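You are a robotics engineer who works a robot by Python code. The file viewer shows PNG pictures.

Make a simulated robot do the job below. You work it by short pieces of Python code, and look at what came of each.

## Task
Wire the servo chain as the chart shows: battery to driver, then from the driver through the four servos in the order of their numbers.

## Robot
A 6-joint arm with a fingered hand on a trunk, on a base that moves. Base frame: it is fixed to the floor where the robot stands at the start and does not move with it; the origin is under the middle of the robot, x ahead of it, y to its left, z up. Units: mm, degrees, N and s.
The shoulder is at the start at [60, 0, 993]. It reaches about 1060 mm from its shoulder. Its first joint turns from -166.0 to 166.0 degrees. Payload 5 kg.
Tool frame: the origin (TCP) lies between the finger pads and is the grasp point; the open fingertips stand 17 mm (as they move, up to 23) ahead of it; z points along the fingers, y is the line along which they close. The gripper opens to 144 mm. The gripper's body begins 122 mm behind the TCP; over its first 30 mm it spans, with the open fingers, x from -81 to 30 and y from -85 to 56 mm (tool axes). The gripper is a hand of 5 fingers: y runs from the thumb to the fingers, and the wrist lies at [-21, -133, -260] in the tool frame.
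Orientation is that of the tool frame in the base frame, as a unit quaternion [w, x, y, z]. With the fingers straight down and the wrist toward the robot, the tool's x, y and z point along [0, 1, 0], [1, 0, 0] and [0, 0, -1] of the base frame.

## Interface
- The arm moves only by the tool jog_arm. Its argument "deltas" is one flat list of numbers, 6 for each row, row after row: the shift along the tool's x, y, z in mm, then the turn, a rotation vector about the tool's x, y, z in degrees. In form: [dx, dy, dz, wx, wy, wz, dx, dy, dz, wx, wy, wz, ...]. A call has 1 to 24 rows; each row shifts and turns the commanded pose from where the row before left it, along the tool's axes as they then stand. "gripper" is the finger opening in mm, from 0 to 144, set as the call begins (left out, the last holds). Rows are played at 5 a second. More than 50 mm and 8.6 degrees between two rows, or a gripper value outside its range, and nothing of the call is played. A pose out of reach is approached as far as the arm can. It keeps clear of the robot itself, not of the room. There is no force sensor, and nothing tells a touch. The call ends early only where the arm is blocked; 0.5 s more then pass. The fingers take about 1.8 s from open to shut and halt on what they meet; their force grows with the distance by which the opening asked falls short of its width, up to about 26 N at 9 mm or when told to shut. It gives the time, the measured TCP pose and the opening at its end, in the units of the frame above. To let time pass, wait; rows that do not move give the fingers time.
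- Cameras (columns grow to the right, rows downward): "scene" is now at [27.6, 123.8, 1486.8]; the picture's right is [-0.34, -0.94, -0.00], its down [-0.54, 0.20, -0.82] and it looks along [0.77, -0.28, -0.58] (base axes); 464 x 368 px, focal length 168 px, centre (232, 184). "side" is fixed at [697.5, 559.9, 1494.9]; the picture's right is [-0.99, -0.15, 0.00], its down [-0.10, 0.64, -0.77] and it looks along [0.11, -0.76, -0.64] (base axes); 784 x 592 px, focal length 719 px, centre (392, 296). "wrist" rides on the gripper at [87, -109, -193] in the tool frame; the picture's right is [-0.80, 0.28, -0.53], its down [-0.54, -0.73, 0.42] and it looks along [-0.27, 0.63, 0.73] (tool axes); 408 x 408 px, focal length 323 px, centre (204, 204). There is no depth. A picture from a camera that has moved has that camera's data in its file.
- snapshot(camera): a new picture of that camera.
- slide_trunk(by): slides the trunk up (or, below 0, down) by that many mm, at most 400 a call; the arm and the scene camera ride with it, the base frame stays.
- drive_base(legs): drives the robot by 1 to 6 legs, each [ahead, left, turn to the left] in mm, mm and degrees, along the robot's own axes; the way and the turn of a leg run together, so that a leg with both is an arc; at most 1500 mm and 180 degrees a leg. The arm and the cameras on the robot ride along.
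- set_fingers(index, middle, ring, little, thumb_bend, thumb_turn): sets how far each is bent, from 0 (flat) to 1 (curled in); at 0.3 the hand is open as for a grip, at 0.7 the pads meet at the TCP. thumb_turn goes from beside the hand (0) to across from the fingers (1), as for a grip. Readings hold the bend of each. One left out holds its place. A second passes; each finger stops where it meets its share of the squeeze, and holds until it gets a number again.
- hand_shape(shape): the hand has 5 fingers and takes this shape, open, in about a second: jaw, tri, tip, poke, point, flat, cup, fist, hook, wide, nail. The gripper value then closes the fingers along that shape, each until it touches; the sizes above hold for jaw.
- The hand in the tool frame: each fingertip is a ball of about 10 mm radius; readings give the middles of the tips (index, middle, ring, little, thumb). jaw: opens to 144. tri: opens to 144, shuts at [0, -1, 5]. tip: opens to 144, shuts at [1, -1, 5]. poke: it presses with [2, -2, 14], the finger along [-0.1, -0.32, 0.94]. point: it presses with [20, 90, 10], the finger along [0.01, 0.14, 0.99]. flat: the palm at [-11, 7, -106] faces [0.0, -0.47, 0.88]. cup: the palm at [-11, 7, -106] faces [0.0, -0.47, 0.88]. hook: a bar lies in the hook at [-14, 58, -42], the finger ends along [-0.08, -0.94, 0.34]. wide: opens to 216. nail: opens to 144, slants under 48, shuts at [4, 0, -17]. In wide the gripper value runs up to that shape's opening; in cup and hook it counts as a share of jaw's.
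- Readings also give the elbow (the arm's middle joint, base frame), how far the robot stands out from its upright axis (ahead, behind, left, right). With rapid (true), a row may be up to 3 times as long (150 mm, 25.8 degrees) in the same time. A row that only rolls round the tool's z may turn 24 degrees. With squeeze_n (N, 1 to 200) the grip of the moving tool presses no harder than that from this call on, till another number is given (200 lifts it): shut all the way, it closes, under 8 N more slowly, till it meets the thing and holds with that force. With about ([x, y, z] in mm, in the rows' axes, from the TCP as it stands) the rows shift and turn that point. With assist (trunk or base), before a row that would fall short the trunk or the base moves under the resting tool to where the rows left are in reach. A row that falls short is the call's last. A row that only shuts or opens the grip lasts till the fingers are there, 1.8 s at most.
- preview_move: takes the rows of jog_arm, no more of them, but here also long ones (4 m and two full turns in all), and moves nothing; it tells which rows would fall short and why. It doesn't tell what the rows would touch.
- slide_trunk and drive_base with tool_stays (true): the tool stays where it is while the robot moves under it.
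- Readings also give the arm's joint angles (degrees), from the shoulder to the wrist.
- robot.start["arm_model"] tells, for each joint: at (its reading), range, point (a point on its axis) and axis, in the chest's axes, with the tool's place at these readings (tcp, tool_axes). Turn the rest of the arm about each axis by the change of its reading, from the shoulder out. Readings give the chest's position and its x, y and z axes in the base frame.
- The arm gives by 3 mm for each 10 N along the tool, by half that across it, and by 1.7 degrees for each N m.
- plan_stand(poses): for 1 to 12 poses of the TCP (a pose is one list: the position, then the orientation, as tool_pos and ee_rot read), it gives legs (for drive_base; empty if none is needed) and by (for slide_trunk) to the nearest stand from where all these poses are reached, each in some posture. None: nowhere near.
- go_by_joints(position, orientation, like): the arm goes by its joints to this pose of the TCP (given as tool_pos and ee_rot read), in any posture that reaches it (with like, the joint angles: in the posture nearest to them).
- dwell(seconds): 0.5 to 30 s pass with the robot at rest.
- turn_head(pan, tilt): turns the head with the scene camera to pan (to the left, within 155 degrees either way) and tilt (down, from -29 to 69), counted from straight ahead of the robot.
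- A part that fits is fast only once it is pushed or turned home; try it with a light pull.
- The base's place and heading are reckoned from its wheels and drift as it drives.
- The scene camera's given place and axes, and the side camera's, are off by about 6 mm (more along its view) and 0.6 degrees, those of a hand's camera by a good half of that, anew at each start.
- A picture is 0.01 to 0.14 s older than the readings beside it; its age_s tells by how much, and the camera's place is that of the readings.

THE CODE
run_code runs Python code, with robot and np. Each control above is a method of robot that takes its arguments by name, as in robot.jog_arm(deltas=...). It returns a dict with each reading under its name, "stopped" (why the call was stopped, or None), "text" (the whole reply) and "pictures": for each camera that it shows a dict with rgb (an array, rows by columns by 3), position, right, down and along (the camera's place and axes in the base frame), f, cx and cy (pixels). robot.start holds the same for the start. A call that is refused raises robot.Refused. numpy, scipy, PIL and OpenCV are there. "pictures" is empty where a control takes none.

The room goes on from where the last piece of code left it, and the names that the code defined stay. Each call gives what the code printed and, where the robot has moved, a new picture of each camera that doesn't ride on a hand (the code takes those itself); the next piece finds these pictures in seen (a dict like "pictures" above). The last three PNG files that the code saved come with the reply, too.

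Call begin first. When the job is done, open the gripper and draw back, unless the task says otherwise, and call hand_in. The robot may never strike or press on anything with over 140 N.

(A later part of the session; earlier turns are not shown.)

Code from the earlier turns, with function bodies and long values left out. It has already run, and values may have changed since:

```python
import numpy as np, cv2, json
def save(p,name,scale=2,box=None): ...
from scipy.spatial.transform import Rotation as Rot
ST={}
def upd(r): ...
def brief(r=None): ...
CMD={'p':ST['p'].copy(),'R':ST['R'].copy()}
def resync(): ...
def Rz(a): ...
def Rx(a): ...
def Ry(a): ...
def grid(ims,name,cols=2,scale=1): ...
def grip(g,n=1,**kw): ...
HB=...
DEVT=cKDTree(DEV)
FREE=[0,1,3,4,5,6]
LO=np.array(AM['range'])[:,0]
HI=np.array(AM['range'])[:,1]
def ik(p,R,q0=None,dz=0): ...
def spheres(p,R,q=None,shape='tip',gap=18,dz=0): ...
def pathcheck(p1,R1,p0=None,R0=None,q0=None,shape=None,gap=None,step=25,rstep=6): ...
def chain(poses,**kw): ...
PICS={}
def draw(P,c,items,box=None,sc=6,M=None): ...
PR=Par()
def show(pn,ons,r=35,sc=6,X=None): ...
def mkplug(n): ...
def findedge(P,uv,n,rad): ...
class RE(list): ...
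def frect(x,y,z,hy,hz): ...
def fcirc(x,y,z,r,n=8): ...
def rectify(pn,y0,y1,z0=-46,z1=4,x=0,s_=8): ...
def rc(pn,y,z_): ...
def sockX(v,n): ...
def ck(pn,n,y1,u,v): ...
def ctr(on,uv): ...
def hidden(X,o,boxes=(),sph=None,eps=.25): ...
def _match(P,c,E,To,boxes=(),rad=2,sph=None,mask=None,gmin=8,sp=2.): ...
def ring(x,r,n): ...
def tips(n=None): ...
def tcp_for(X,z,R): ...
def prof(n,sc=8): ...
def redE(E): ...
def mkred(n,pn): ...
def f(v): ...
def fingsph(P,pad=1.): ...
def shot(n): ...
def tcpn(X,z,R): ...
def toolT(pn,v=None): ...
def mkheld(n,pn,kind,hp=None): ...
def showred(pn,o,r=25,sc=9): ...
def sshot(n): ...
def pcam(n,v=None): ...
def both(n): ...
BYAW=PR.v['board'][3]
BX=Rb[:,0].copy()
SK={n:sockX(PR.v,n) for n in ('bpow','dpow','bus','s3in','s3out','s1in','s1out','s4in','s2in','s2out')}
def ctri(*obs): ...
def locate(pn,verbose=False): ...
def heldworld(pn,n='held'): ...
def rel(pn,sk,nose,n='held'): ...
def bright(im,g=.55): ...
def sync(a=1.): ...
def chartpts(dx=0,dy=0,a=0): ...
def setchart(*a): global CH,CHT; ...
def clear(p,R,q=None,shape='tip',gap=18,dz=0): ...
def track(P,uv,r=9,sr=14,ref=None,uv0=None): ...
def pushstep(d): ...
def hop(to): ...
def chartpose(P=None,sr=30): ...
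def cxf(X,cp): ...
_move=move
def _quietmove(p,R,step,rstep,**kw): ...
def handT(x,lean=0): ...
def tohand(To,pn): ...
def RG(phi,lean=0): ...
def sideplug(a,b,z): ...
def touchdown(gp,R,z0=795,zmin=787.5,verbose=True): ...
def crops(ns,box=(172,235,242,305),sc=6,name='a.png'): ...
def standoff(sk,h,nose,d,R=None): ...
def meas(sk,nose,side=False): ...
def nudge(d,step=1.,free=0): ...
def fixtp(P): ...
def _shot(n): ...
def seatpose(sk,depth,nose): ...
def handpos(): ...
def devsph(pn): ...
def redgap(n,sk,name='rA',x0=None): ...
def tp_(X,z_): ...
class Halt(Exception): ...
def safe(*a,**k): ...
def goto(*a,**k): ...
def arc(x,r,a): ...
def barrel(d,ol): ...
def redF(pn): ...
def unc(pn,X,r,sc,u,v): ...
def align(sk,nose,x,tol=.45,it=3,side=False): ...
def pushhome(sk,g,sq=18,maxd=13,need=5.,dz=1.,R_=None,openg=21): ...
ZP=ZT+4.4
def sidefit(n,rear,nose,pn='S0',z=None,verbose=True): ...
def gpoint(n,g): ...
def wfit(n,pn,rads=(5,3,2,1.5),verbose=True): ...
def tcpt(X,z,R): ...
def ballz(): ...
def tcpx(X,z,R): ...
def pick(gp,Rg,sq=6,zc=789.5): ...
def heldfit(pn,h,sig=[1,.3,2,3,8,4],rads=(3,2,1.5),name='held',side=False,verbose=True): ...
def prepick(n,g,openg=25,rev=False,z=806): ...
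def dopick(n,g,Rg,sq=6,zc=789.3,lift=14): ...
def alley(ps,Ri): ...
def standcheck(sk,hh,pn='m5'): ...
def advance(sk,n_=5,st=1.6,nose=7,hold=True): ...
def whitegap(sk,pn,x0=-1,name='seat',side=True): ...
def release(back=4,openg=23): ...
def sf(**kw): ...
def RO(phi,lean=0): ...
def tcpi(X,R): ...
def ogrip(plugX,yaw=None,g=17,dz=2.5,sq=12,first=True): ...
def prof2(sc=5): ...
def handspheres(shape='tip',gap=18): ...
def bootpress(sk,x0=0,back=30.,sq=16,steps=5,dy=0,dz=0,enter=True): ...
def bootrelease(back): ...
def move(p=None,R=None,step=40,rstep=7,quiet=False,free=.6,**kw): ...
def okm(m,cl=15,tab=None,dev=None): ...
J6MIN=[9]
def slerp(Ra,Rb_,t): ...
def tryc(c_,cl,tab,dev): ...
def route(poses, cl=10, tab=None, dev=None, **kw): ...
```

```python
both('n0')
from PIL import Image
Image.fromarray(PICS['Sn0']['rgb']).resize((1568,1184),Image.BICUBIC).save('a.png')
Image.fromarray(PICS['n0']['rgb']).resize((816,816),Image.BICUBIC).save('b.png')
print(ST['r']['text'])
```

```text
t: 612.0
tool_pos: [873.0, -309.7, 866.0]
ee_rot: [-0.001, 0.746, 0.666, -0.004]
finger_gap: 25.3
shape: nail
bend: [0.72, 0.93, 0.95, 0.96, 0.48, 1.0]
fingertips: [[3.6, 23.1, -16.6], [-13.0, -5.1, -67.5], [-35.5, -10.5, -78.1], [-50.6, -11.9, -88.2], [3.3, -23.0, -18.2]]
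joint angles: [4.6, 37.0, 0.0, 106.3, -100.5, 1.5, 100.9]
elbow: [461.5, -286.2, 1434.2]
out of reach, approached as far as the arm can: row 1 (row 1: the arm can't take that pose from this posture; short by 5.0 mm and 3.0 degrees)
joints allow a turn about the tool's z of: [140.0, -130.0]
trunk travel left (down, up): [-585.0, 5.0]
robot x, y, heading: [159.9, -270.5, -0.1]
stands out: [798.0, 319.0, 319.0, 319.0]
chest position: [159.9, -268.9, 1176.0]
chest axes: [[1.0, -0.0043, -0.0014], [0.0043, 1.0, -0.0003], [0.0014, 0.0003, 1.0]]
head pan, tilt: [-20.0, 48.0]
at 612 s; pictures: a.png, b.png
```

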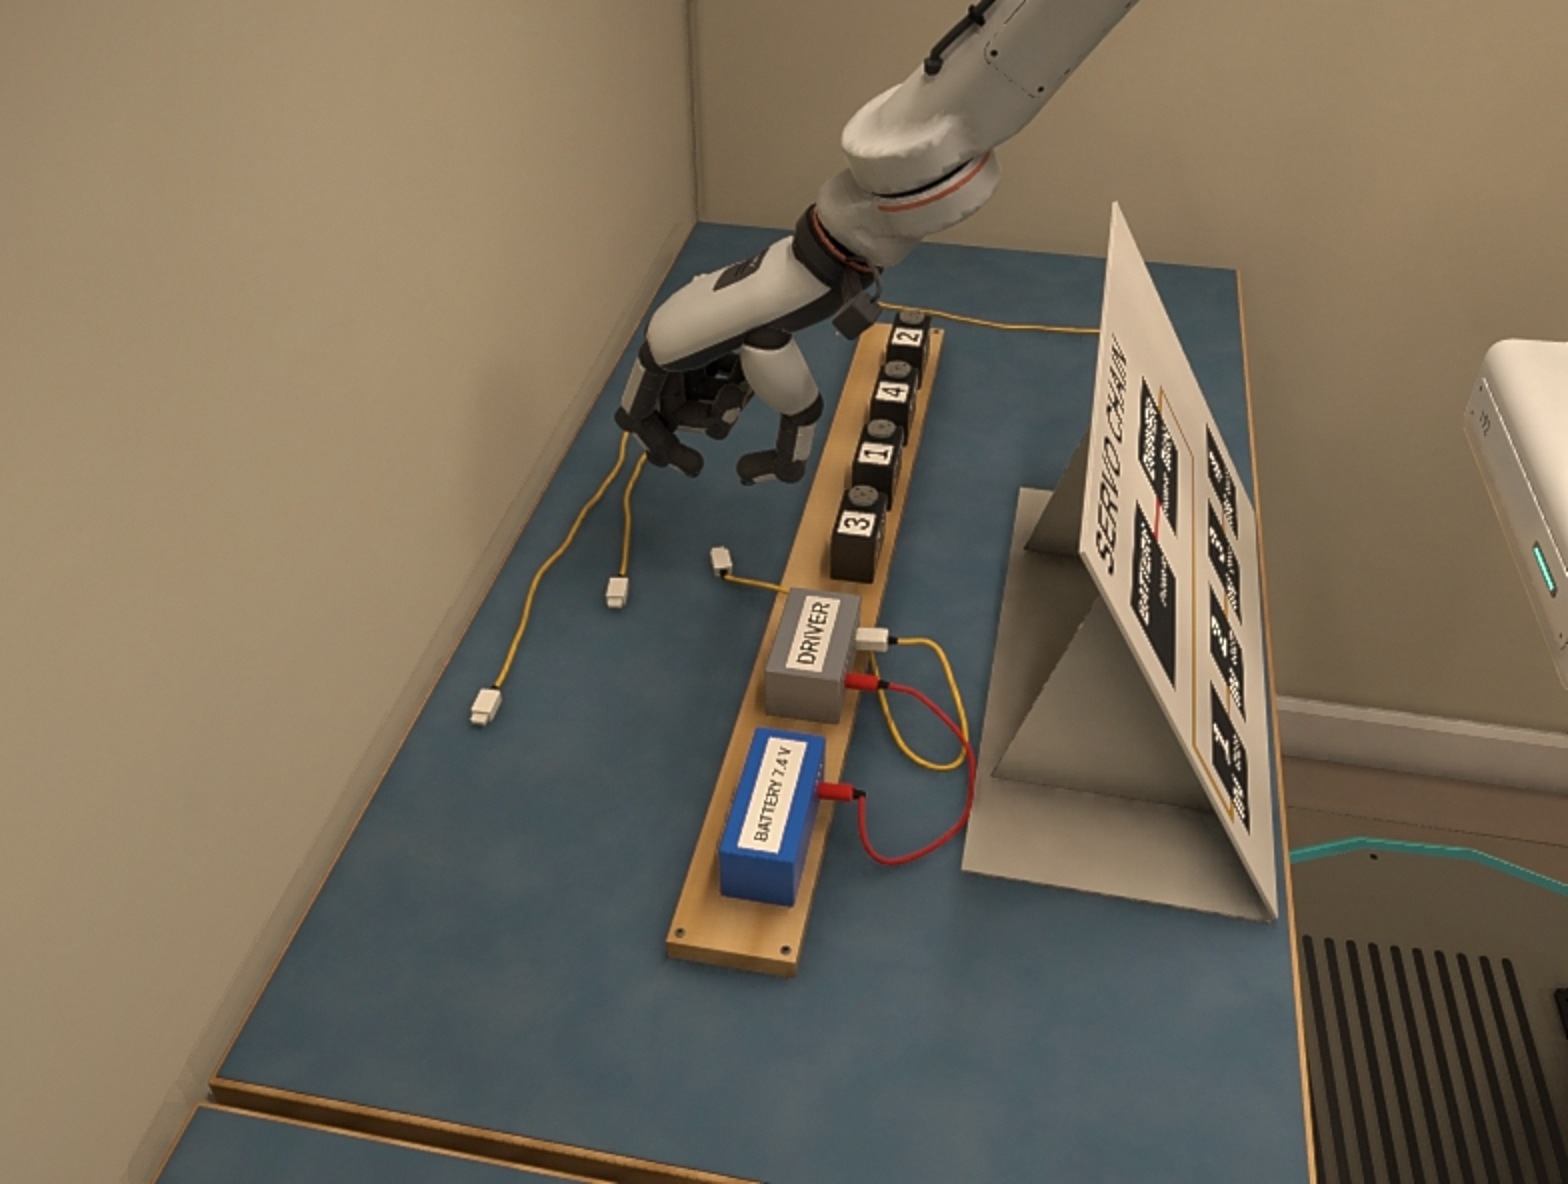

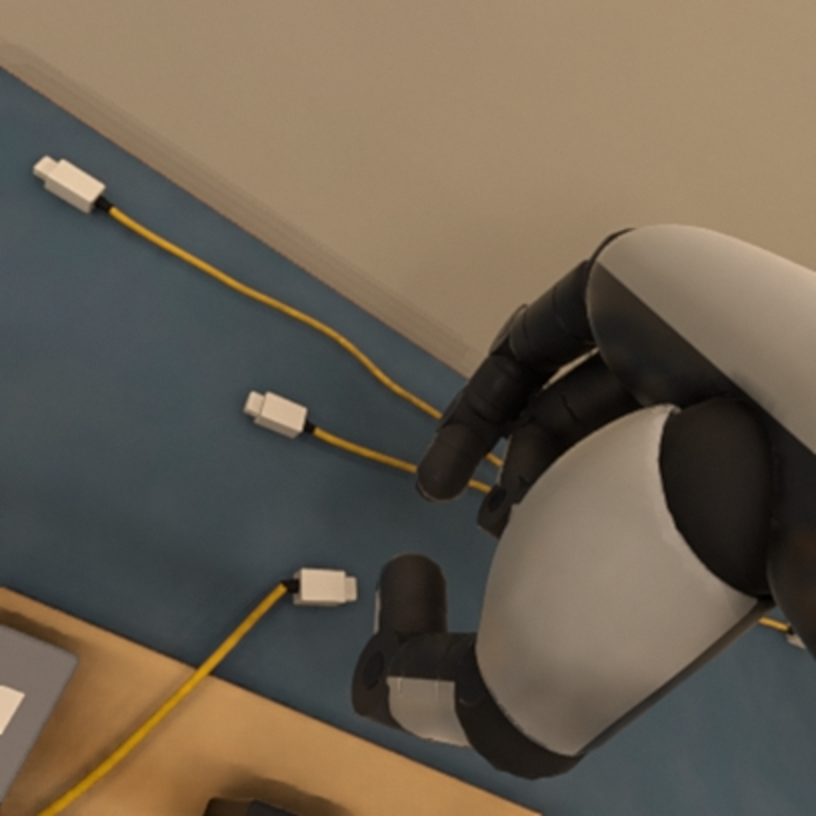

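```python
print(LO,HI,FREE)
for dz in (0,-100,-150,-220):
    print('dz',dz)
    for sgn in (1,-1):
        q=np.array([4.6,37,0,106.3,-100.5,sgn*15,100.9]) if False else np.array([4.6,37,0,106.3,0,sgn*15,0.])
        out=[]
        q0,e=ik(tcpx([880,-315],800,RG(87)),RG(87),q,dz)
        for seq in ((87,108,130,155,177),(87,60,30,0,-15)):
            q=q0.copy()
            for ph in seq:
                R=RG(ph);p=tcpx([880,-315],800,R);q,e=ik(p,R,q,dz);c=clear(p,R,q,'nail',25,dz);out.append((ph,np.round(q[4:]).tolist(),round(e,1),c['chart'],c['wall']))
        R=RG(BYAW);p=tcpx(SK['s1in']-BX*20,824,R);q,e=ik(p,R,q,dz);out.append(('ins',np.round(q).tolist(),round(e,1),clear(p,R,q,'nail',10,dz)))
        for o in out: print('   ',o)
```

```text
[-164.  -84.    0.    2. -164. -164. -172.] [164. 118.   0. 147. 164. 164. 172.] [0, 1, 3, 4, 5, 6]
dz 0
    (87, [-17.0, -9.0, 18.0], np.float64(0.0), 48, 94)
    (108, [-83.0, -20.0, 68.0], np.float64(0.0), 57, 92)
    (130, [-103.0, -37.0, 78.0], np.float64(0.0), 77, 77)
    (155, [-114.0, -60.0, 81.0], np.float64(0.0), 93, 74)
    (177, [-118.0, -81.0, 81.0], np.float64(0.0), 90, 82)
    (87, [-17.0, -9.0, 18.0], np.float64(0.0), 48, 94)
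    (60, [86.0, -20.0, -50.0], np.float64(0.0), 50, 100)
    (30, [126.0, -43.0, -49.0], np.float64(0.0), 70, 122)
    (0, [155.0, -69.0, -35.0], np.float64(0.0), 94, 59)
    (-15, [164.0, -79.0, -24.0], np.float64(7.7), 94, 30)
    ('ins', [-1.0, 42.0, 0.0, 111.0, 138.0, -54.0, -25.0], np.float64(0.0), {'chart': 29, 'dev': 8, 'table': 34, 'wall': 201, 'rwall': 425})
    (87, [-17.0, -9.0, 18.0], np.float64(0.0), 48, 94)
    (108, [-83.0, -20.0, 68.0], np.float64(0.0), 57, 92)
    (130, [-103.0, -37.0, 78.0], np.float64(0.0), 77, 77)
    (155, [-114.0, -60.0, 81.0], np.float64(0.0), 93, 74)
    (177, [-118.0, -81.0, 81.0], np.float64(0.0), 90, 82)
    (87, [-17.0, -9.0, 18.0], np.float64(0.0), 48, 94)
    (60, [86.0, -20.0, -50.0], np.float64(0.0), 50, 100)
    (30, [126.0, -43.0, -49.0], np.float64(0.0), 70, 122)
    (0, [155.0, -69.0, -35.0], np.float64(0.0), 94, 59)
    (-15, [164.0, -79.0, -24.0], np.float64(7.7), 94, 30)
    ('ins', [-1.0, 42.0, 0.0, 111.0, 138.0, -54.0, -25.0], np.float64(0.0), {'chart': 29, 'dev': 8, 'table': 34, 'wall': 201, 'rwall': 425})
dz -100
    (87, [49.0, 4.0, -53.0], np.float64(0.0), 33, 94)
    (108, [61.0, 22.0, -95.0], np.float64(0.0), 43, 92)
    (130, [46.0, 42.0, -110.0], np.float64(0.0), 57, 77)
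    (155, [28.0, 65.0, -127.0], np.float64(0.0), 68, 74)
    (177, [13.0, 87.0, -143.0], np.float64(0.0), 63, 82)
    (87, [49.0, 4.0, -53.0], np.float64(0.0), 33, 94)
    (60, [114.0, -21.0, -80.0], np.float64(0.0), 35, 100)
    (30, [137.0, -48.0, -59.0], np.float64(0.0), 54, 122)
    (0, [160.0, -75.0, -38.0], np.float64(0.0), 70, 59)
    (-15, [164.0, -82.0, -25.0], np.float64(17.3), 67, 30)
    ('ins', [-1.0, 29.0, 0.0, 113.0, 148.0, -62.0, -34.0], np.float64(0.0), {'chart': 22, 'dev': 8, 'table': 34, 'wall': 201, 'rwall': 425})
    (87, [49.0, 4.0, -53.0], np.float64(0.0), 33, 94)
    (108, [61.0, 22.0, -95.0], np.float64(0.0), 43, 92)
    (130, [46.0, 42.0, -110.0], np.float64(0.0), 57, 77)
    (155, [28.0, 65.0, -127.0], np.float64(0.0), 68, 74)
    (177, [13.0, 87.0, -143.0], np.float64(0.0), 63, 82)
    (87, [49.0, 4.0, -53.0], np.float64(0.0), 33, 94)
    (60, [114.0, -21.0, -80.0], np.float64(0.0), 35, 100)
    (30, [137.0, -48.0, -59.0], np.float64(0.0), 54, 122)
    (0, [160.0, -75.0, -38.0], np.float64(0.0), 70, 59)
    (-15, [164.0, -82.0, -25.0], np.float64(17.3), 67, 30)
    ('ins', [-1.0, 29.0, 0.0, 113.0, 148.0, -62.0, -34.0], np.float64(0.0), {'chart': 22, 'dev': 8, 'table': 34, 'wall': 201, 'rwall': 425})
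dz -150
    (87, [16.0, 9.0, -23.0], np.float64(0.0), 25, 94)
    (108, [48.0, 25.0, -83.0], np.float64(0.0), 35, 92)
    (130, [40.0, 45.0, -105.0], np.float64(0.0), 45, 77)
    (155, [25.0, 69.0, -124.0], np.float64(0.0), 54, 74)
    (177, [11.0, 91.0, -142.0], np.float64(0.0), 46, 82)
    (87, [16.0, 9.0, -23.0], np.float64(0.0), 25, 94)
    (60, [128.0, -24.0, -93.0], np.float64(0.0), 26, 100)
    (30, [142.0, -51.0, -64.0], np.float64(0.0), 42, 122)
    (0, [162.0, -79.0, -40.0], np.float64(0.0), 54, 59)
    (-15, [164.0, -84.0, -25.0], np.float64(23.5), 49, 30)
    ('ins', [-1.0, 23.0, 0.0, 113.0, 152.0, -67.0, -38.0], np.float64(0.0), {'chart': 17, 'dev': 8, 'table': 34, 'wall': 201, 'rwall': 425})
    (87, [16.0, 9.0, -23.0], np.float64(0.0), 25, 94)
    (108, [48.0, 25.0, -83.0], np.float64(0.0), 35, 92)
    (130, [40.0, 45.0, -105.0], np.float64(0.0), 45, 77)
    (155, [25.0, 69.0, -124.0], np.float64(0.0), 54, 74)
    (177, [11.0, 91.0, -142.0], np.float64(0.0), 46, 82)
    (87, [16.0, 9.0, -23.0], np.float64(0.0), 25, 94)
    (60, [128.0, -24.0, -93.0], np.float64(0.0), 26, 100)
    (30, [142.0, -51.0, -64.0], np.float64(0.0), 42, 122)
    (0, [162.0, -79.0, -40.0], np.float64(0.0), 54, 59)
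    (-15, [164.0, -84.0, -25.0], np.float64(23.5), 49, 30)
    ('ins', [-1.0, 23.0, 0.0, 113.0, 152.0, -67.0, -38.0], np.float64(0.0), {'chart': 17, 'dev': 8, 'table': 34, 'wall': 201, 'rwall': 425})
dz -220
    (87, [4.0, 18.0, -16.0], np.float64(0.0), 11, 94)
    (108, [33.0, 31.0, -70.0], np.float64(0.0), 18, 92)
    (130, [32.0, 51.0, -98.0], np.float64(0.0), 26, 77)
    (155, [21.0, 75.0, -121.0], np.float64(0.0), 30, 74)
    (177, [7.0, 97.0, -141.0], np.float64(0.0), 16, 82)
    (87, [4.0, 18.0, -16.0], np.float64(0.0), 11, 94)
    (60, [-51.0, 30.0, 57.0], np.float64(0.0), 13, 100)
    (30, [-62.0, 57.0, 80.0], np.float64(0.0), 22, 122)
    (0, [-64.0, 86.0, 88.0], np.float64(0.0), 31, 59)
    (-15, [-65.0, 101.0, 90.0], np.float64(0.0), 24, 30)
    ('ins', [-1.0, 17.0, 0.0, 110.0, -63.0, 75.0, 96.0], np.float64(0.0), {'chart': 11, 'dev': 8, 'table': 34, 'wall': 201, 'rwall': 425})
    (87, [4.0, 18.0, -16.0], np.float64(0.0), 11, 94)
    (108, [33.0, 31.0, -70.0], np.float64(0.0), 18, 92)
    (130, [32.0, 51.0, -98.0], np.float64(0.0), 26, 77)
    (155, [21.0, 75.0, -121.0], np.float64(0.0), 30, 74)
    (177, [7.0, 97.0, -141.0], np.float64(0.0), 16, 82)
    (87, [4.0, 18.0, -16.0], np.float64(0.0), 11, 94)
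    (60, [-51.0, 30.0, 57.0], np.float64(0.0), 13, 100)
    (30, [-62.0, 57.0, 80.0], np.float64(0.0), 22, 122)
    (0, [-64.0, 86.0, 88.0], np.float64(0.0), 31, 59)
    (-15, [-65.0, 101.0, 90.0], np.float64(0.0), 24, 30)
    ('ins', [-1.0, 17.0, 0.0, 110.0, -63.0, 75.0, 96.0], np.float64(0.0), {'chart': 11, 'dev': 8, 'table': 34, 'wall': 201, 'rwall': 425})
at 612 s; pictures: none, as the robot has not moved
```

```python
SING=(ST['p'].copy(),ST['R'].copy(),list(ST['r']['joint angles']))
move(R=CMD['R']@Rz(-28),rstep=5)
print(PR.v['y1B'])
for ph in (108,120,130,140):
    R=RG(ph);p=tcpx(gpoint('y1B',12),790,R);print(ph,clear(p,R,None,'nail',25))
R=RG(125)
safe([(tcpx(gpoint('y1B',12),815,R),R)],cl=8,step=15)
both('w1');wfit('y1B','w1')
grid([bright(show('w1',['y1B'],60,4),.8),bright(show('Sw1',['y1B'],60,4),.8)],'a.png',2)
```

```text
at [ 873.  -309.3  865.5] err [ 0.   0.4 -0.5] [-0.2 -0.3 -0. ] gap 25.3 J [10.9, 40.0, 0.0, 100.8, -103.9, -22.9, 89.4]
[ 879.9 -322.2  784.4  -72.1   -0.    -0. ]
108 {'chart': 87, 'dev': 2, 'table': 0, 'wall': 96, 'rwall': 467}
120 {'chart': 102, 'dev': 8, 'table': 0, 'wall': 87, 'rwall': 445}
130 {'chart': 102, 'dev': 15, 'table': 0, 'wall': 81, 'rwall': 430}
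140 {'chart': 106, 'dev': 23, 'table': 0, 'wall': 78, 'rwall': 418}
at [ 879.1 -310.7  799. ] err [0.1 2.3 1.4] [ 0.  -0.2  0.2] gap 25.3 J [13.4, 51.4, 0.0, 91.9, -100.4, -33.2, 77.5]
  y1B @ w1 [ 880.1 -320.6  784.4  -71.6   -0.     0. ]
at 615 s; pictures: scene, side, a.png
```

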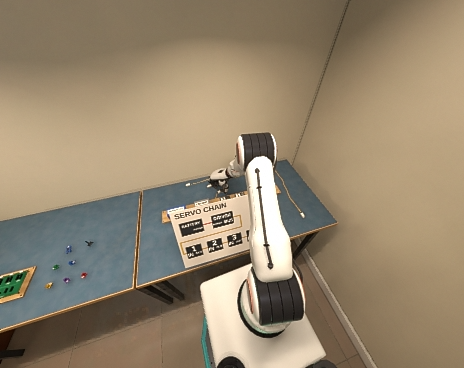

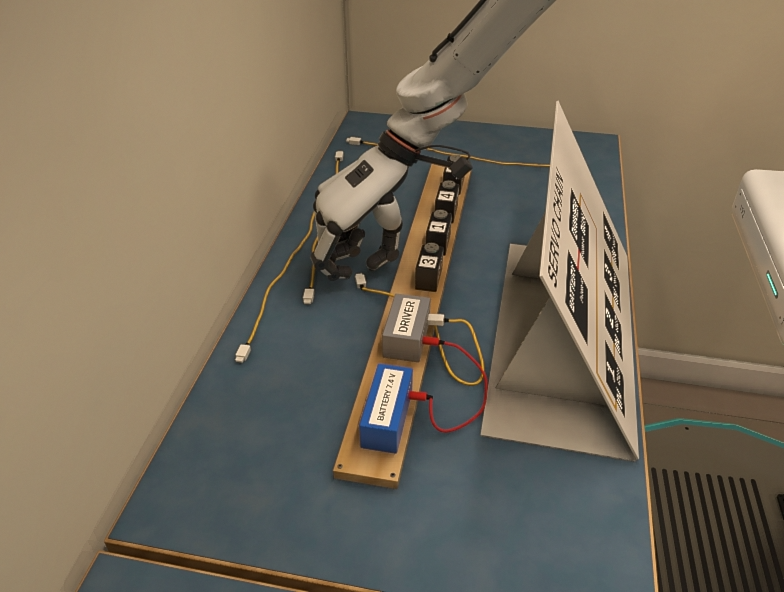

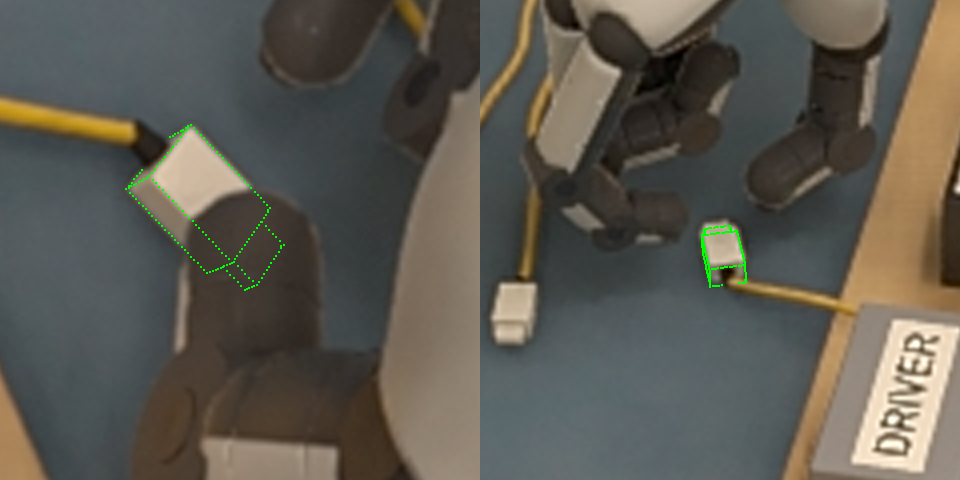

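```python
R=RG(123)
pick(gpoint('y1B',11),R,sq=6,zc=789.3)
both('g0')
move(CMD['p']+[0,0,8],step=4,quiet=True,free=0);both('g1')
print(ST['r']['finger_gap'])
grid([bright(show(n,['y1B'],50,5),.8) for n in ('g0','Sg0','g1','Sg1')],'a.png',2)
```

```text
ball z 789.4 791.1 gap 12.5 [[3.9, 14.8, -17.0], [3.3, -16.0, -19.2]]
12.3
at 622 s; pictures: scene, side, a.png
```

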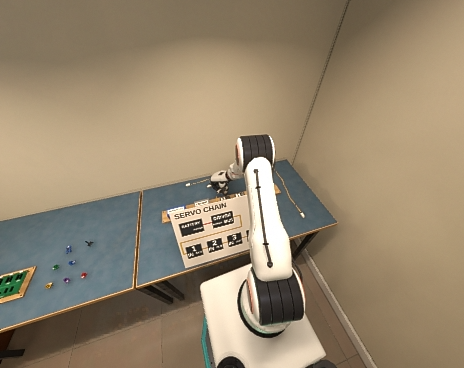

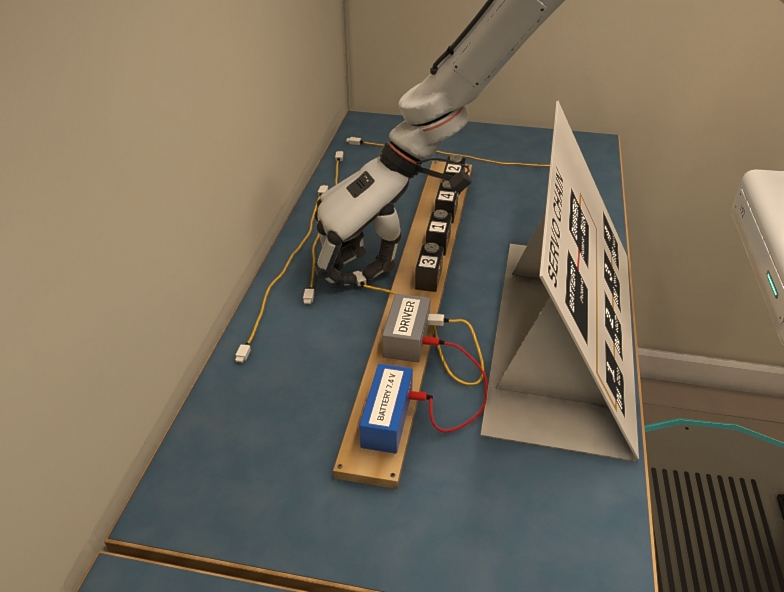

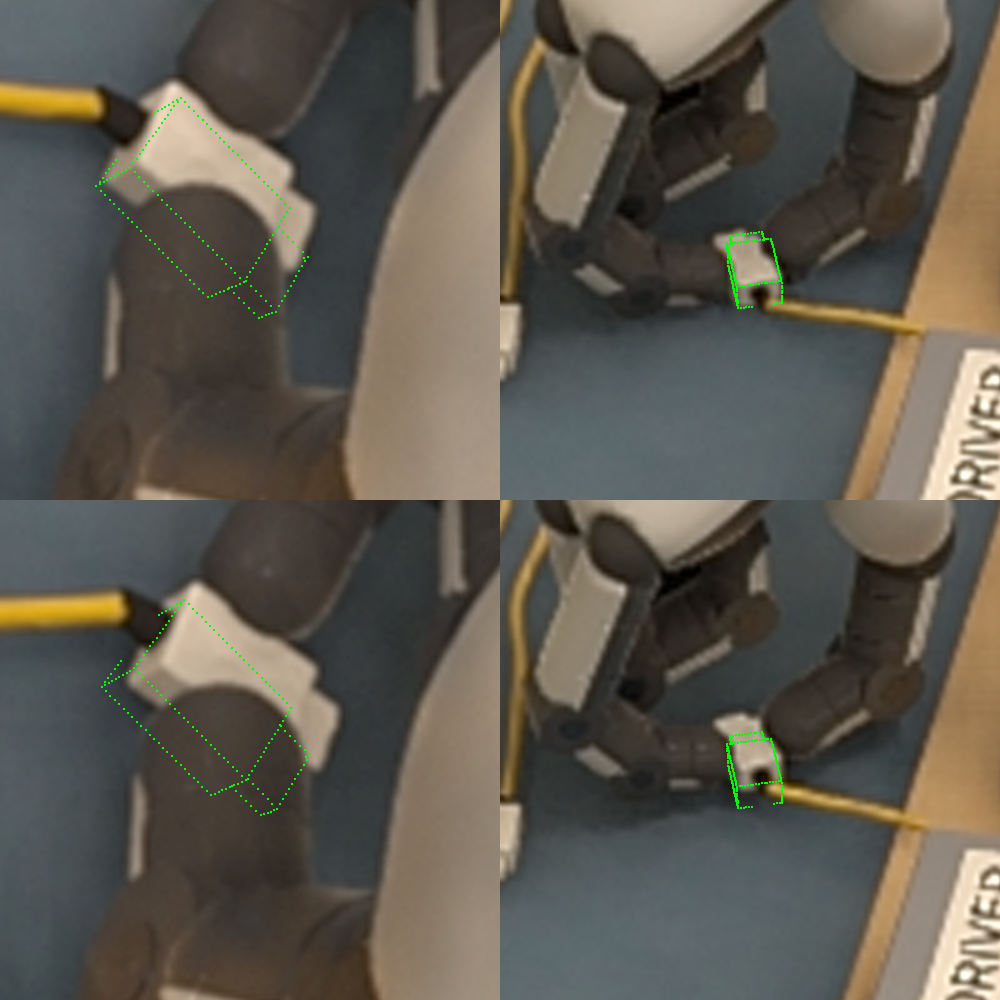

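```python
i0=heldfit('g1',[-7.5,0,12,180,0,0],sig=[2,1,3,5,8,6],rads=(4,3,2,1.5),side=True)
hh=PR.v['held'].copy()
R=RG(180);p=tcpx([884,-322],800,R)
print(chain([(p,R)]))
safe([(p,R)],cl=8,tab=5,step=8,rstep=5,free=0)
both('g2');i1=heldfit('g2',hh,side=True)
grid([i0,i1,bright(show('Sg2',['held@Sg2'],60,4),.8)],'a.png',3)
```

```text
held@ g1 [-6.3, -0.5, 11.7, 176.4, -0.8, 0.2] +- [0.2, 0.3, 0.4, 0.7, 0.7, 1.3] gap 12.3
[({'chart': 74, 'dev': 15, 'table': 7, 'wall': 73, 'rwall': 395, 'jump': 6, 'err': np.float64(0.0), 'j6': 36}, array([  14.8,   73.6,    0. ,   50. , -117.5,  -85.2,   82.4]))]
at [ 887.8 -321.6  782. ] err [ 0.3 -0.6 -0.6] [ 0.2 -0.2  0.2] gap 12.3 J [14.9, 73.5, 0.0, 50.2, -117.3, -85.3, 81.9]
  held@ g2 [-6.0, -0.3, 12.5, 177.5, -0.2, -1.0] +- [0.2, 0.2, 0.3, 0.6, 0.7, 1.3] gap 12.3
at 625 s; pictures: scene, side, a.png
```

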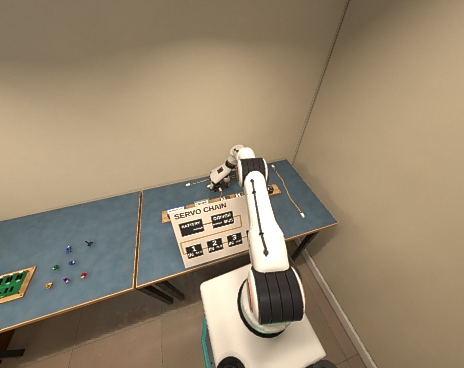

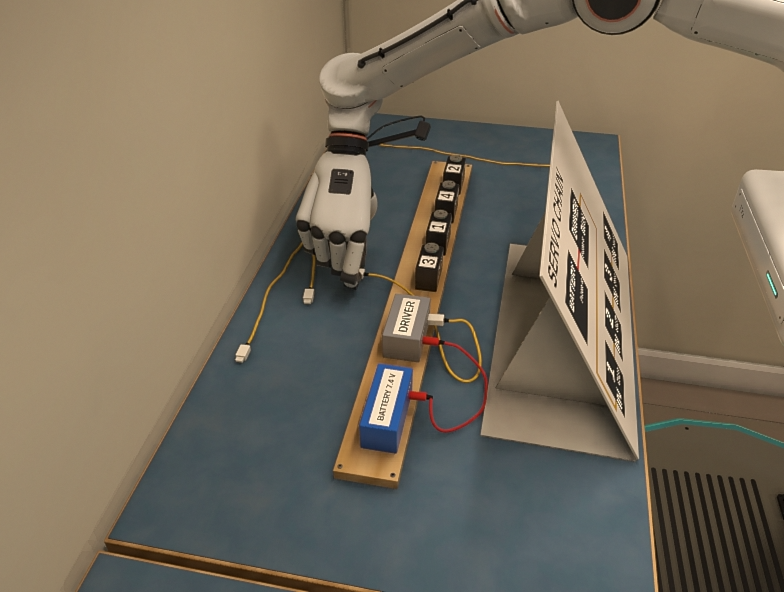

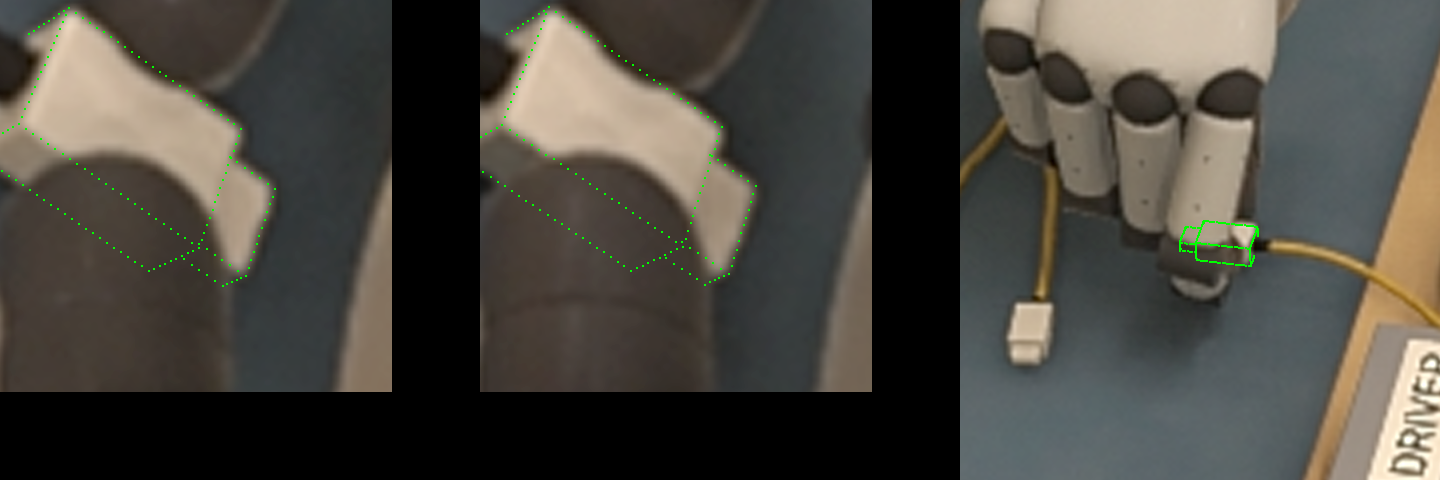

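```python
move(CMD['p']+[0,0,-9.5],step=3,quiet=True,free=0);print(ballz())
shot('g3');Rw,tw=heldworld('g3');print(tw)
grip(25,n=2);move(CMD['p']+[0,0,25],step=6,quiet=True)
both('g4');ph=np.degrees(np.arctan2(Rw[1,0],Rw[0,0]))
PR.add('y1B',[tw[0],tw[1],ZP,ph,0,0],[6,6,.01,15,.01,.01]);mkplug('y1B');wfit('y1B','g4')
i0=bright(show('g4',['y1B'],60,4),.8)
safe([(SING[0],RG(115))],cl=8,step=20)
move(SING[0],SING[1]@Rz(-10),rstep=5);move(SING[0],SING[1],rstep=5);move(SING[0],SING[1]@Rz(25),rstep=5)
both('g5')
grid([i0,bright(show('g5',['y1B'],60,4),.8),bright(show('Sg5',['y1B'],60,4),.8)],'a.png',3)
```

```text
791.5888140671157
[ 892.8 -320.   785.3]
  y1B @ g4 [ 893.4 -321.2  784.4  -19.    -0.     0. ]
at [ 872.6 -308.9  866.2] err [-0.4  0.8  0.2] [-0.   0.2 -0.2] gap 25.6 J [11.7, 40.9, 0.0, 99.3, -105.2, -26.3, 89.3]
at [ 873.1 -309.2  865.8] err [ 0.1  0.5 -0.2] [-0.  -0.3  0.2] gap 25.6 J [7.3, 38.0, 0.0, 104.8, -95.7, -7.5, 90.3]
at [ 872.9 -309.   866.5] err [-0.1  0.7  0.5] [ 0.3 -0.2 -0. ] gap 25.6 J [4.9, 37.3, 0.0, 106.0, -93.4, 0.9, 94.0]
at [ 871.5 -311.2  864.8] err [-1.5 -1.5 -1.2] [-0.3 -0.   0.2] gap 25.6 J [-1.5, 38.3, 0.0, 104.3, -81.1, 23.2, 95.3]
at 635 s; pictures: scene, side, a.png
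```

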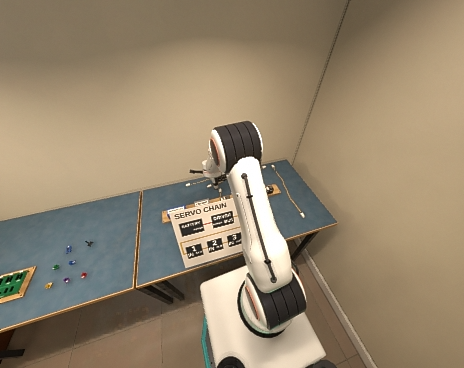

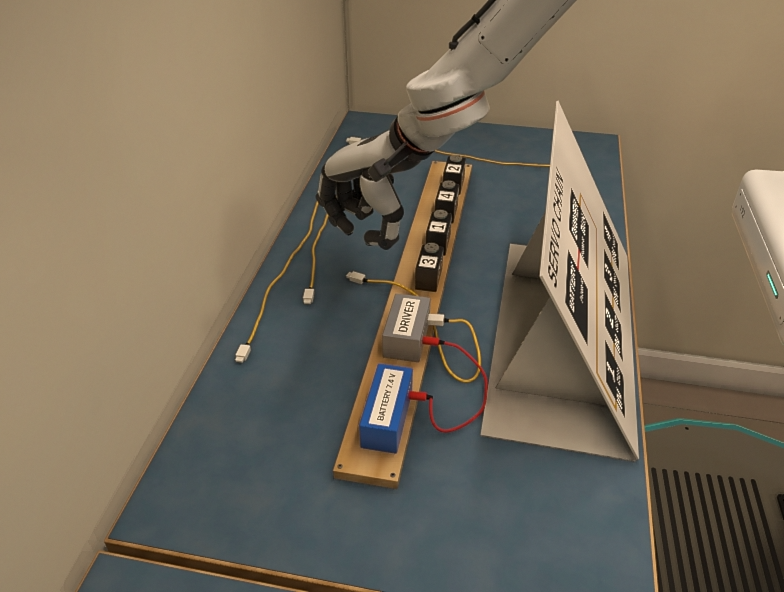

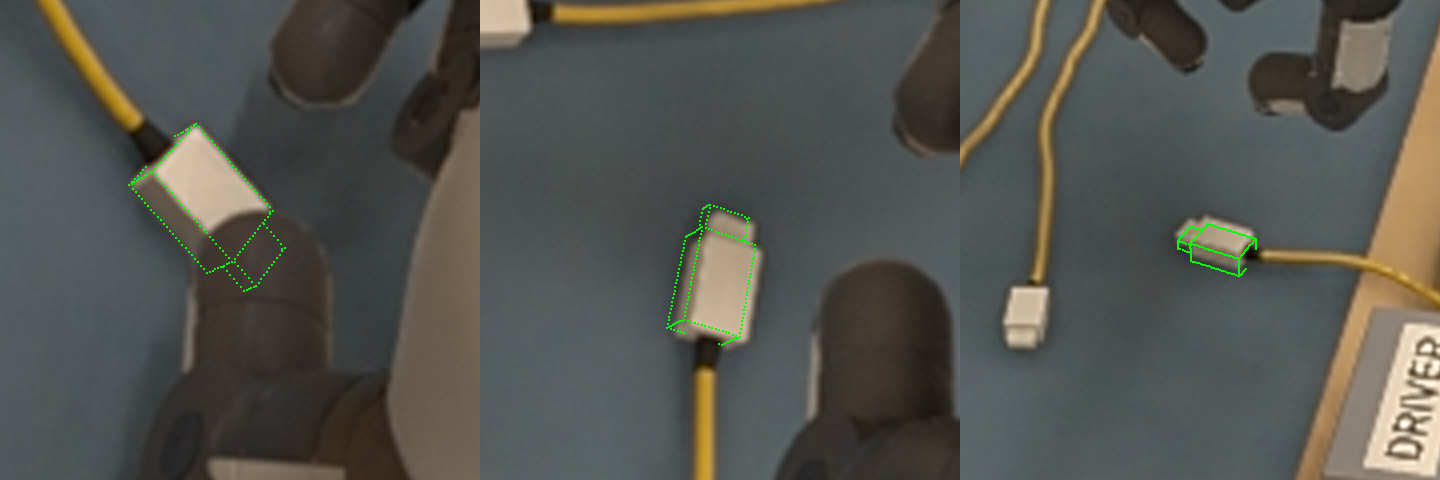

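```python
for ph in (-19,-10,0):
    R=RG(ph);print(ph,chain([(tcpx([868,-312],830,R),R),(tcpx(gpoint('y1B',29),800,R),R)]))
R=RG(-17)
safe([(tcpx([866,-312],840,R),R),(tcpx(gpoint('y1B',29),808,R),R)],cl=8,step=15)
both('w1');wfit('y1B','w1')
grid([bright(show('w1',['y1B'],50,5),.8),bright(show('Sw1',['y1B'],50,5),.8)],'a.png',2)
```

```text
-19 [({'chart': 92, 'dev': 19, 'table': 40, 'wall': 36, 'rwall': 503, 'jump': 5, 'err': np.float64(0.0), 'j6': 28}, array([ -7.9,  62.7,   0. ,  66.7, -59.4,  86.2, 108.6])), ({'chart': 96, 'dev': -7, 'table': 10, 'wall': 37, 'rwall': 520, 'jump': 2, 'err': np.float64(0.0), 'j6': 84}, array([ -7.9,  65.8,   0. ,  65.7, -58.9,  84.1, 110.6]))]
-10 [({'chart': 92, 'dev': 22, 'table': 40, 'wall': 52, 'rwall': 503, 'jump': 5, 'err': np.float64(0.0), 'j6': 28}, array([ -8.3,  59.5,   0. ,  73. , -60.8,  78.2, 107.9])), ({'chart': 94, 'dev': -7, 'table': 10, 'wall': 53, 'rwall': 518, 'jump': 2, 'err': np.float64(0.0), 'j6': 76}, array([ -8.3,  62.6,   0. ,  72. , -60.7,  76.2, 110.2]))]
0 [({'chart': 91, 'dev': 22, 'table': 40, 'wall': 71, 'rwall': 503, 'jump': 5, 'err': np.float64(0.0), 'j6': 28}, array([ -8.4,  56.2,   0. ,  79.5, -63. ,  69.4, 107.4])), ({'chart': 89, 'dev': -7, 'table': 10, 'wall': 72, 'rwall': 518, 'jump': 2, 'err': np.float64(0.0), 'j6': 67}, array([ -8.4,  59.4,   0. ,  78.6, -63.4,  67.5, 109.9]))]
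{'chart': 92, 'dev': 28, 'table': 50, 'wall': 41, 'rwall': 503, 'jump': 5, 'err': np.float64(0.0), 'j6': 28} [ -8.   60.5   0.   69.2 -59.7  84.8 108.1]
{'chart': 100, 'dev': 1, 'table': 18, 'wall': 41, 'rwall': 519, 'jump': 2, 'err': np.float64(0.0), 'j6': 83} [ -8.1  64.1   0.   67.6 -59.3  82.8 110.1]
NOT MOVED
Traceback (most recent call last):
  File "code118", line 4, in <module>
    safe([(tcpx([866,-312],840,R),R),(tcpx(gpoint('y1B',29),808,R),R)],cl=8,step=15)
    ~~~~^^^^^^^^^^^^^^^^^^^^^^^^^^^^^^^^^^^^^^^^^^^^^^^^^^^^^^^^^^^^^^^^^^^^^^^^^^^^
  File "code78", line 4, in safe
    if not _safe(*a,**k): raise Halt('safe')
                          ^^^^^^^^^^^^^^^^^^
Halt: safe
at 635 s; pictures: none, as the robot has not moved
```

```python
print(np.array(HB))
for ph in (-19,-10):
  for g in (15,29):
    R=RG(ph);p=tcpx(gpoint('y1B',g),790,R);S=spheres(p,R,None,'nail',25);d,i=DEVT.query(S[:,:3]);d-=S[:,3];k=np.argsort(d)[:3]
    print(ph,g,[(handspheres('nail',25)[j].tolist(),round(d[j]),np.round(DEVT.data[i[j]]).tolist()) for j in k])
both('n1')
grid([bright(draw(PICS['Sn1'],pcam('Sn1'),[],(300,120,460,300),6),.7)],'a.png',1)
```

```text
[[   3   45 -105   16]
 [   3   56  -80   14]
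 [   3   60  -55   14]
 [   2  -62  -70   22]
 [   0  -50 -100   26]
 [   2  -58  -45   14]
 [ -18   48  -80   14]
 [ -18   45  -55   13]
 [ -15   14  -46   12]
 [ -12   -6  -67   11]
 [ -42   46  -82   14]
 [ -42   42  -60   13]
 [ -38   10  -56   12]
 [ -35  -10  -80   11]
 [ -68   38  -90   14]
 [ -68   32  -68   13]
 [ -58    5  -65   12]
 [ -52  -12  -88   11]
 [ -21  -80 -190   38]
 [ -21 -105 -223   40]
 [ -21 -133 -260   56]
 [  92 -118 -204   28]
 [  50 -100 -200   20]
 [  60 -125 -225   20]
 [ -54   28 -118   29]
 [ -54    0 -136   29]
 [ -54  -30 -155   29]
 [ -25   28 -118   29]
 [ -25    0 -136   29]
 [ -25  -30 -155   29]
 [   4   28 -118   29]
 [   4    0 -136   29]
 [   4  -30 -155   29]
 [ -40  -58 -174   30]
 [  -5  -58 -174   30]]
-19 15 [([-68.0, 32.0, -68.0, 13.0], -6, [795.0, -326.0, 845.0]), ([-68.0, 38.0, -90.0, 14.0], 4, [795.0, -332.0, 845.0]), ([-58.0, 5.0, -65.0, 12.0], 11, [797.0, -302.0, 845.0])]
-19 29 [([-68.0, 32.0, -68.0, 13.0], -8, [786.0, -320.0, 845.0]), ([-58.0, 5.0, -65.0, 12.0], -1, [797.0, -296.0, 845.0]), ([-42.0, 46.0, -82.0, 14.0], 3, [795.0, -338.0, 845.0])]
-10 15 [([-68.0, 32.0, -68.0, 13.0], -3, [795.0, -338.0, 845.0]), ([-68.0, 38.0, -90.0, 14.0], 5, [794.0, -344.0, 845.0]), ([-58.0, 5.0, -65.0, 12.0], 10, [797.0, -308.0, 845.0])]
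-10 29 [([-68.0, 32.0, -68.0, 13.0], -9, [790.0, -332.0, 845.0]), ([-58.0, 5.0, -65.0, 12.0], -1, [797.0, -308.0, 845.0]), ([-68.0, 38.0, -90.0, 14.0], 4, [790.0, -338.0, 845.0])]
at 635 s; pictures: a.png
```

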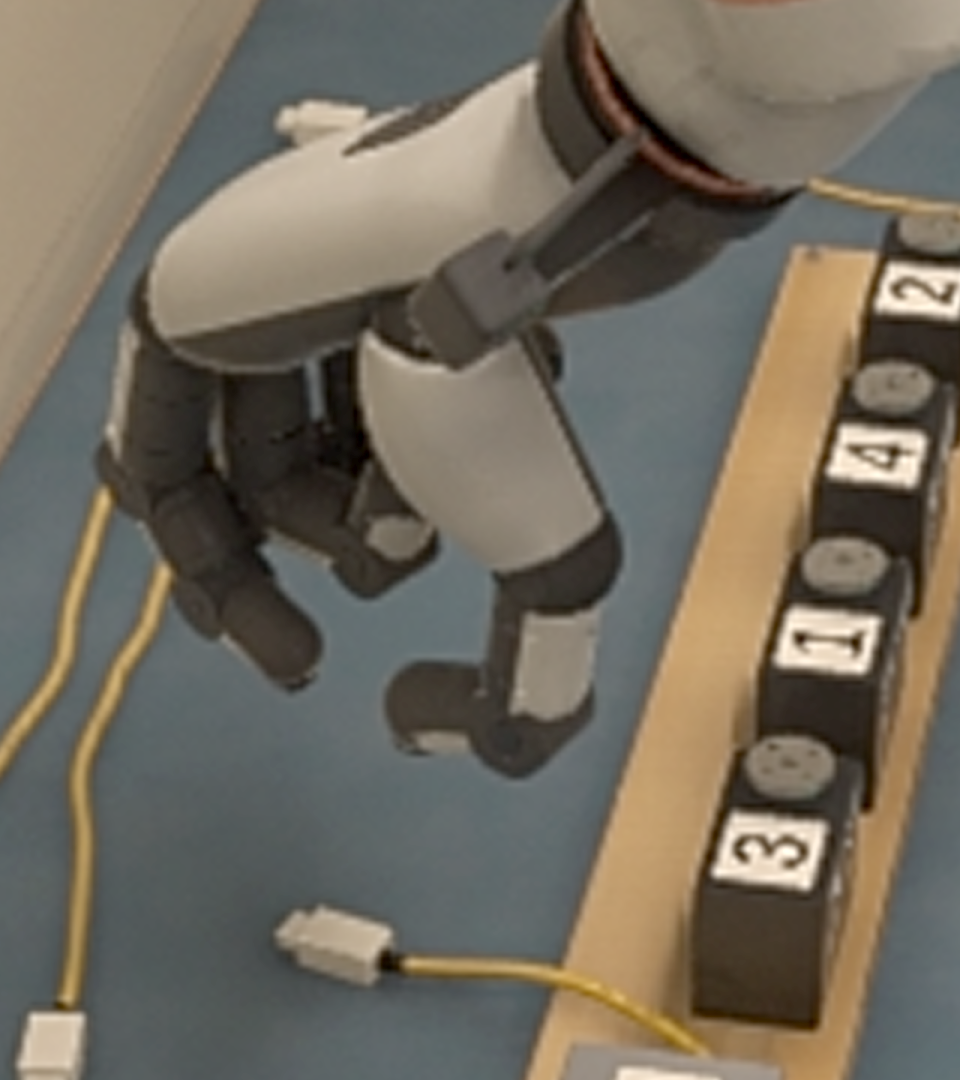

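```python
for ph in (-5,0,5,10):
  for ln in (0,-5,5):
    R=RG(ph,ln);p=tcpx(gpoint('y1B',10),790,R);print(ph,ln,clear(p,R,None,'nail',27))
R=RG(3)
safe([(tcpx([884,-318],840,R),R),(tcpx(gpoint('y1B',14),808,R),R)],cl=8,step=15)
both('w1');wfit('y1B','w1')
grid([bright(show('w1',['y1B'],50,5),.8),bright(show('Sw1',['y1B'],90,3),.8)],'a.png',2)
```

```text
-5 0 {'chart': 163, 'dev': 3, 'table': 0, 'wall': 45, 'rwall': 513}
-5 -5 {'chart': 158, 'dev': 1, 'table': 0, 'wall': 61, 'rwall': 513}
-5 5 {'chart': 169, 'dev': 7, 'table': 0, 'wall': 29, 'rwall': 513}
0 0 {'chart': 165, 'dev': 6, 'table': 0, 'wall': 55, 'rwall': 513}
0 -5 {'chart': 157, 'dev': 3, 'table': 0, 'wall': 72, 'rwall': 512}
0 5 {'chart': 171, 'dev': 10, 'table': 0, 'wall': 39, 'rwall': 513}
5 0 {'chart': 167, 'dev': 10, 'table': 0, 'wall': 66, 'rwall': 513}
5 -5 {'chart': 146, 'dev': 6, 'table': 0, 'wall': 83, 'rwall': 513}
5 5 {'chart': 174, 'dev': 14, 'table': 0, 'wall': 50, 'rwall': 514}
10 0 {'chart': 156, 'dev': 14, 'table': 0, 'wall': 78, 'rwall': 514}
10 -5 {'chart': 135, 'dev': 10, 'table': 0, 'wall': 94, 'rwall': 513}
10 5 {'chart': 176, 'dev': 18, 'table': 0, 'wall': 62, 'rwall': 515}
at [ 877.4 -317.9  790.5] err [ 0.7 -0.1 -0.1] [0.1 0.1 0.1] gap 25.6 J [-7.8, 59.3, 0.0, 77.2, -63.9, 66.6, 106.6]
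  y1B @ w1 [ 893.8 -323.5  784.4  -18.7   -0.    -0. ]
at 638 s; pictures: scene, side, a.png
```

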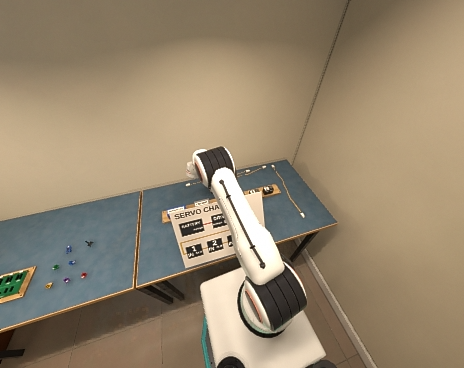

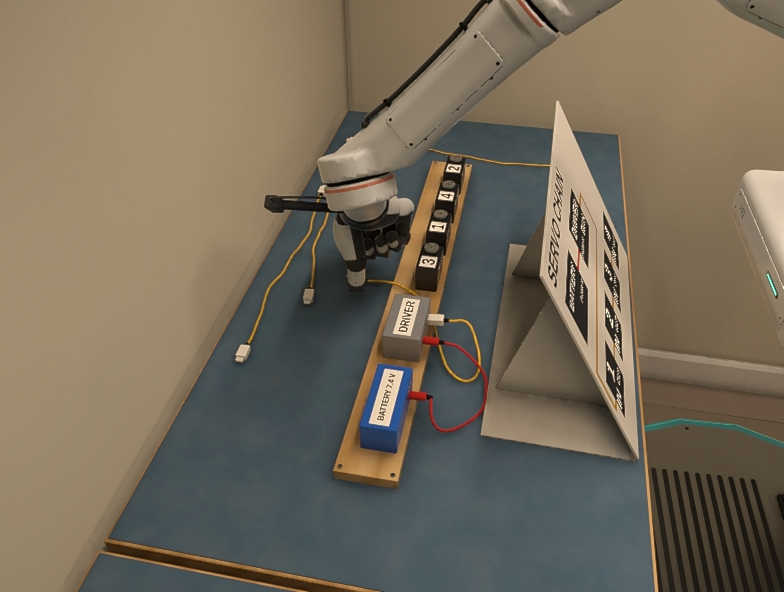

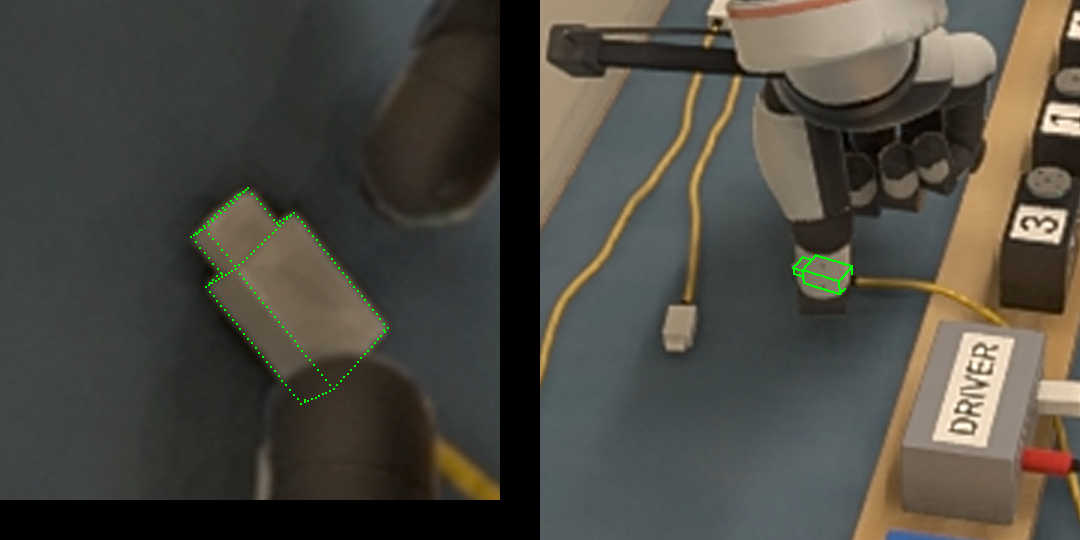

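```python
R=RG(1)
pick(gpoint('y1B',11),R,sq=6,zc=789.3)
move(CMD['p']+[0,0,8],step=4,quiet=True,free=0);both('g1')
i0=heldfit('g1',[14,-.5,12,-3,0,0],sig=[2,1,3,5,8,6],rads=(4,3,2,1.5));hh=PR.v['held'].copy()
R=RG(12);safe([(tcpx([916,-332],799,R),R)],cl=8,tab=5,step=8,rstep=5,free=0)
both('g2');i1=heldfit('g2',hh)
grid([i0,i1,bright(draw(PICS['Sg2'],pcam('Sg2'),[],(290,230,420,340),4),.7)],'a.png',3)
```

```text
ball z 791.2 790.9 gap 10.6 [[3.7, 15.2, -16.2], [2.9, -16.6, -18.2]]
  held@ g1 [14.3, -0.9, 11.7, -10.6, 2.4, -0.7] +- [0.4, 0.6, 1.0, 0.9, 1.3, 2.5] gap 10.0
at [ 912.7 -333.3  781.7] err [-0.1  0.4  0.1] [-0.2 -0.  -0.3] gap 10.0 J [-5.8, 62.1, 0.0, 73.1, -66.0, 61.1, 101.4]
  held@ g2 [14.2, -0.9, 11.6, -10.3, 1.9, -1.5] +- [0.2, 0.3, 0.5, 0.9, 1.2, 2.1] gap 10.0
at 646 s; pictures: scene, side, a.png
```

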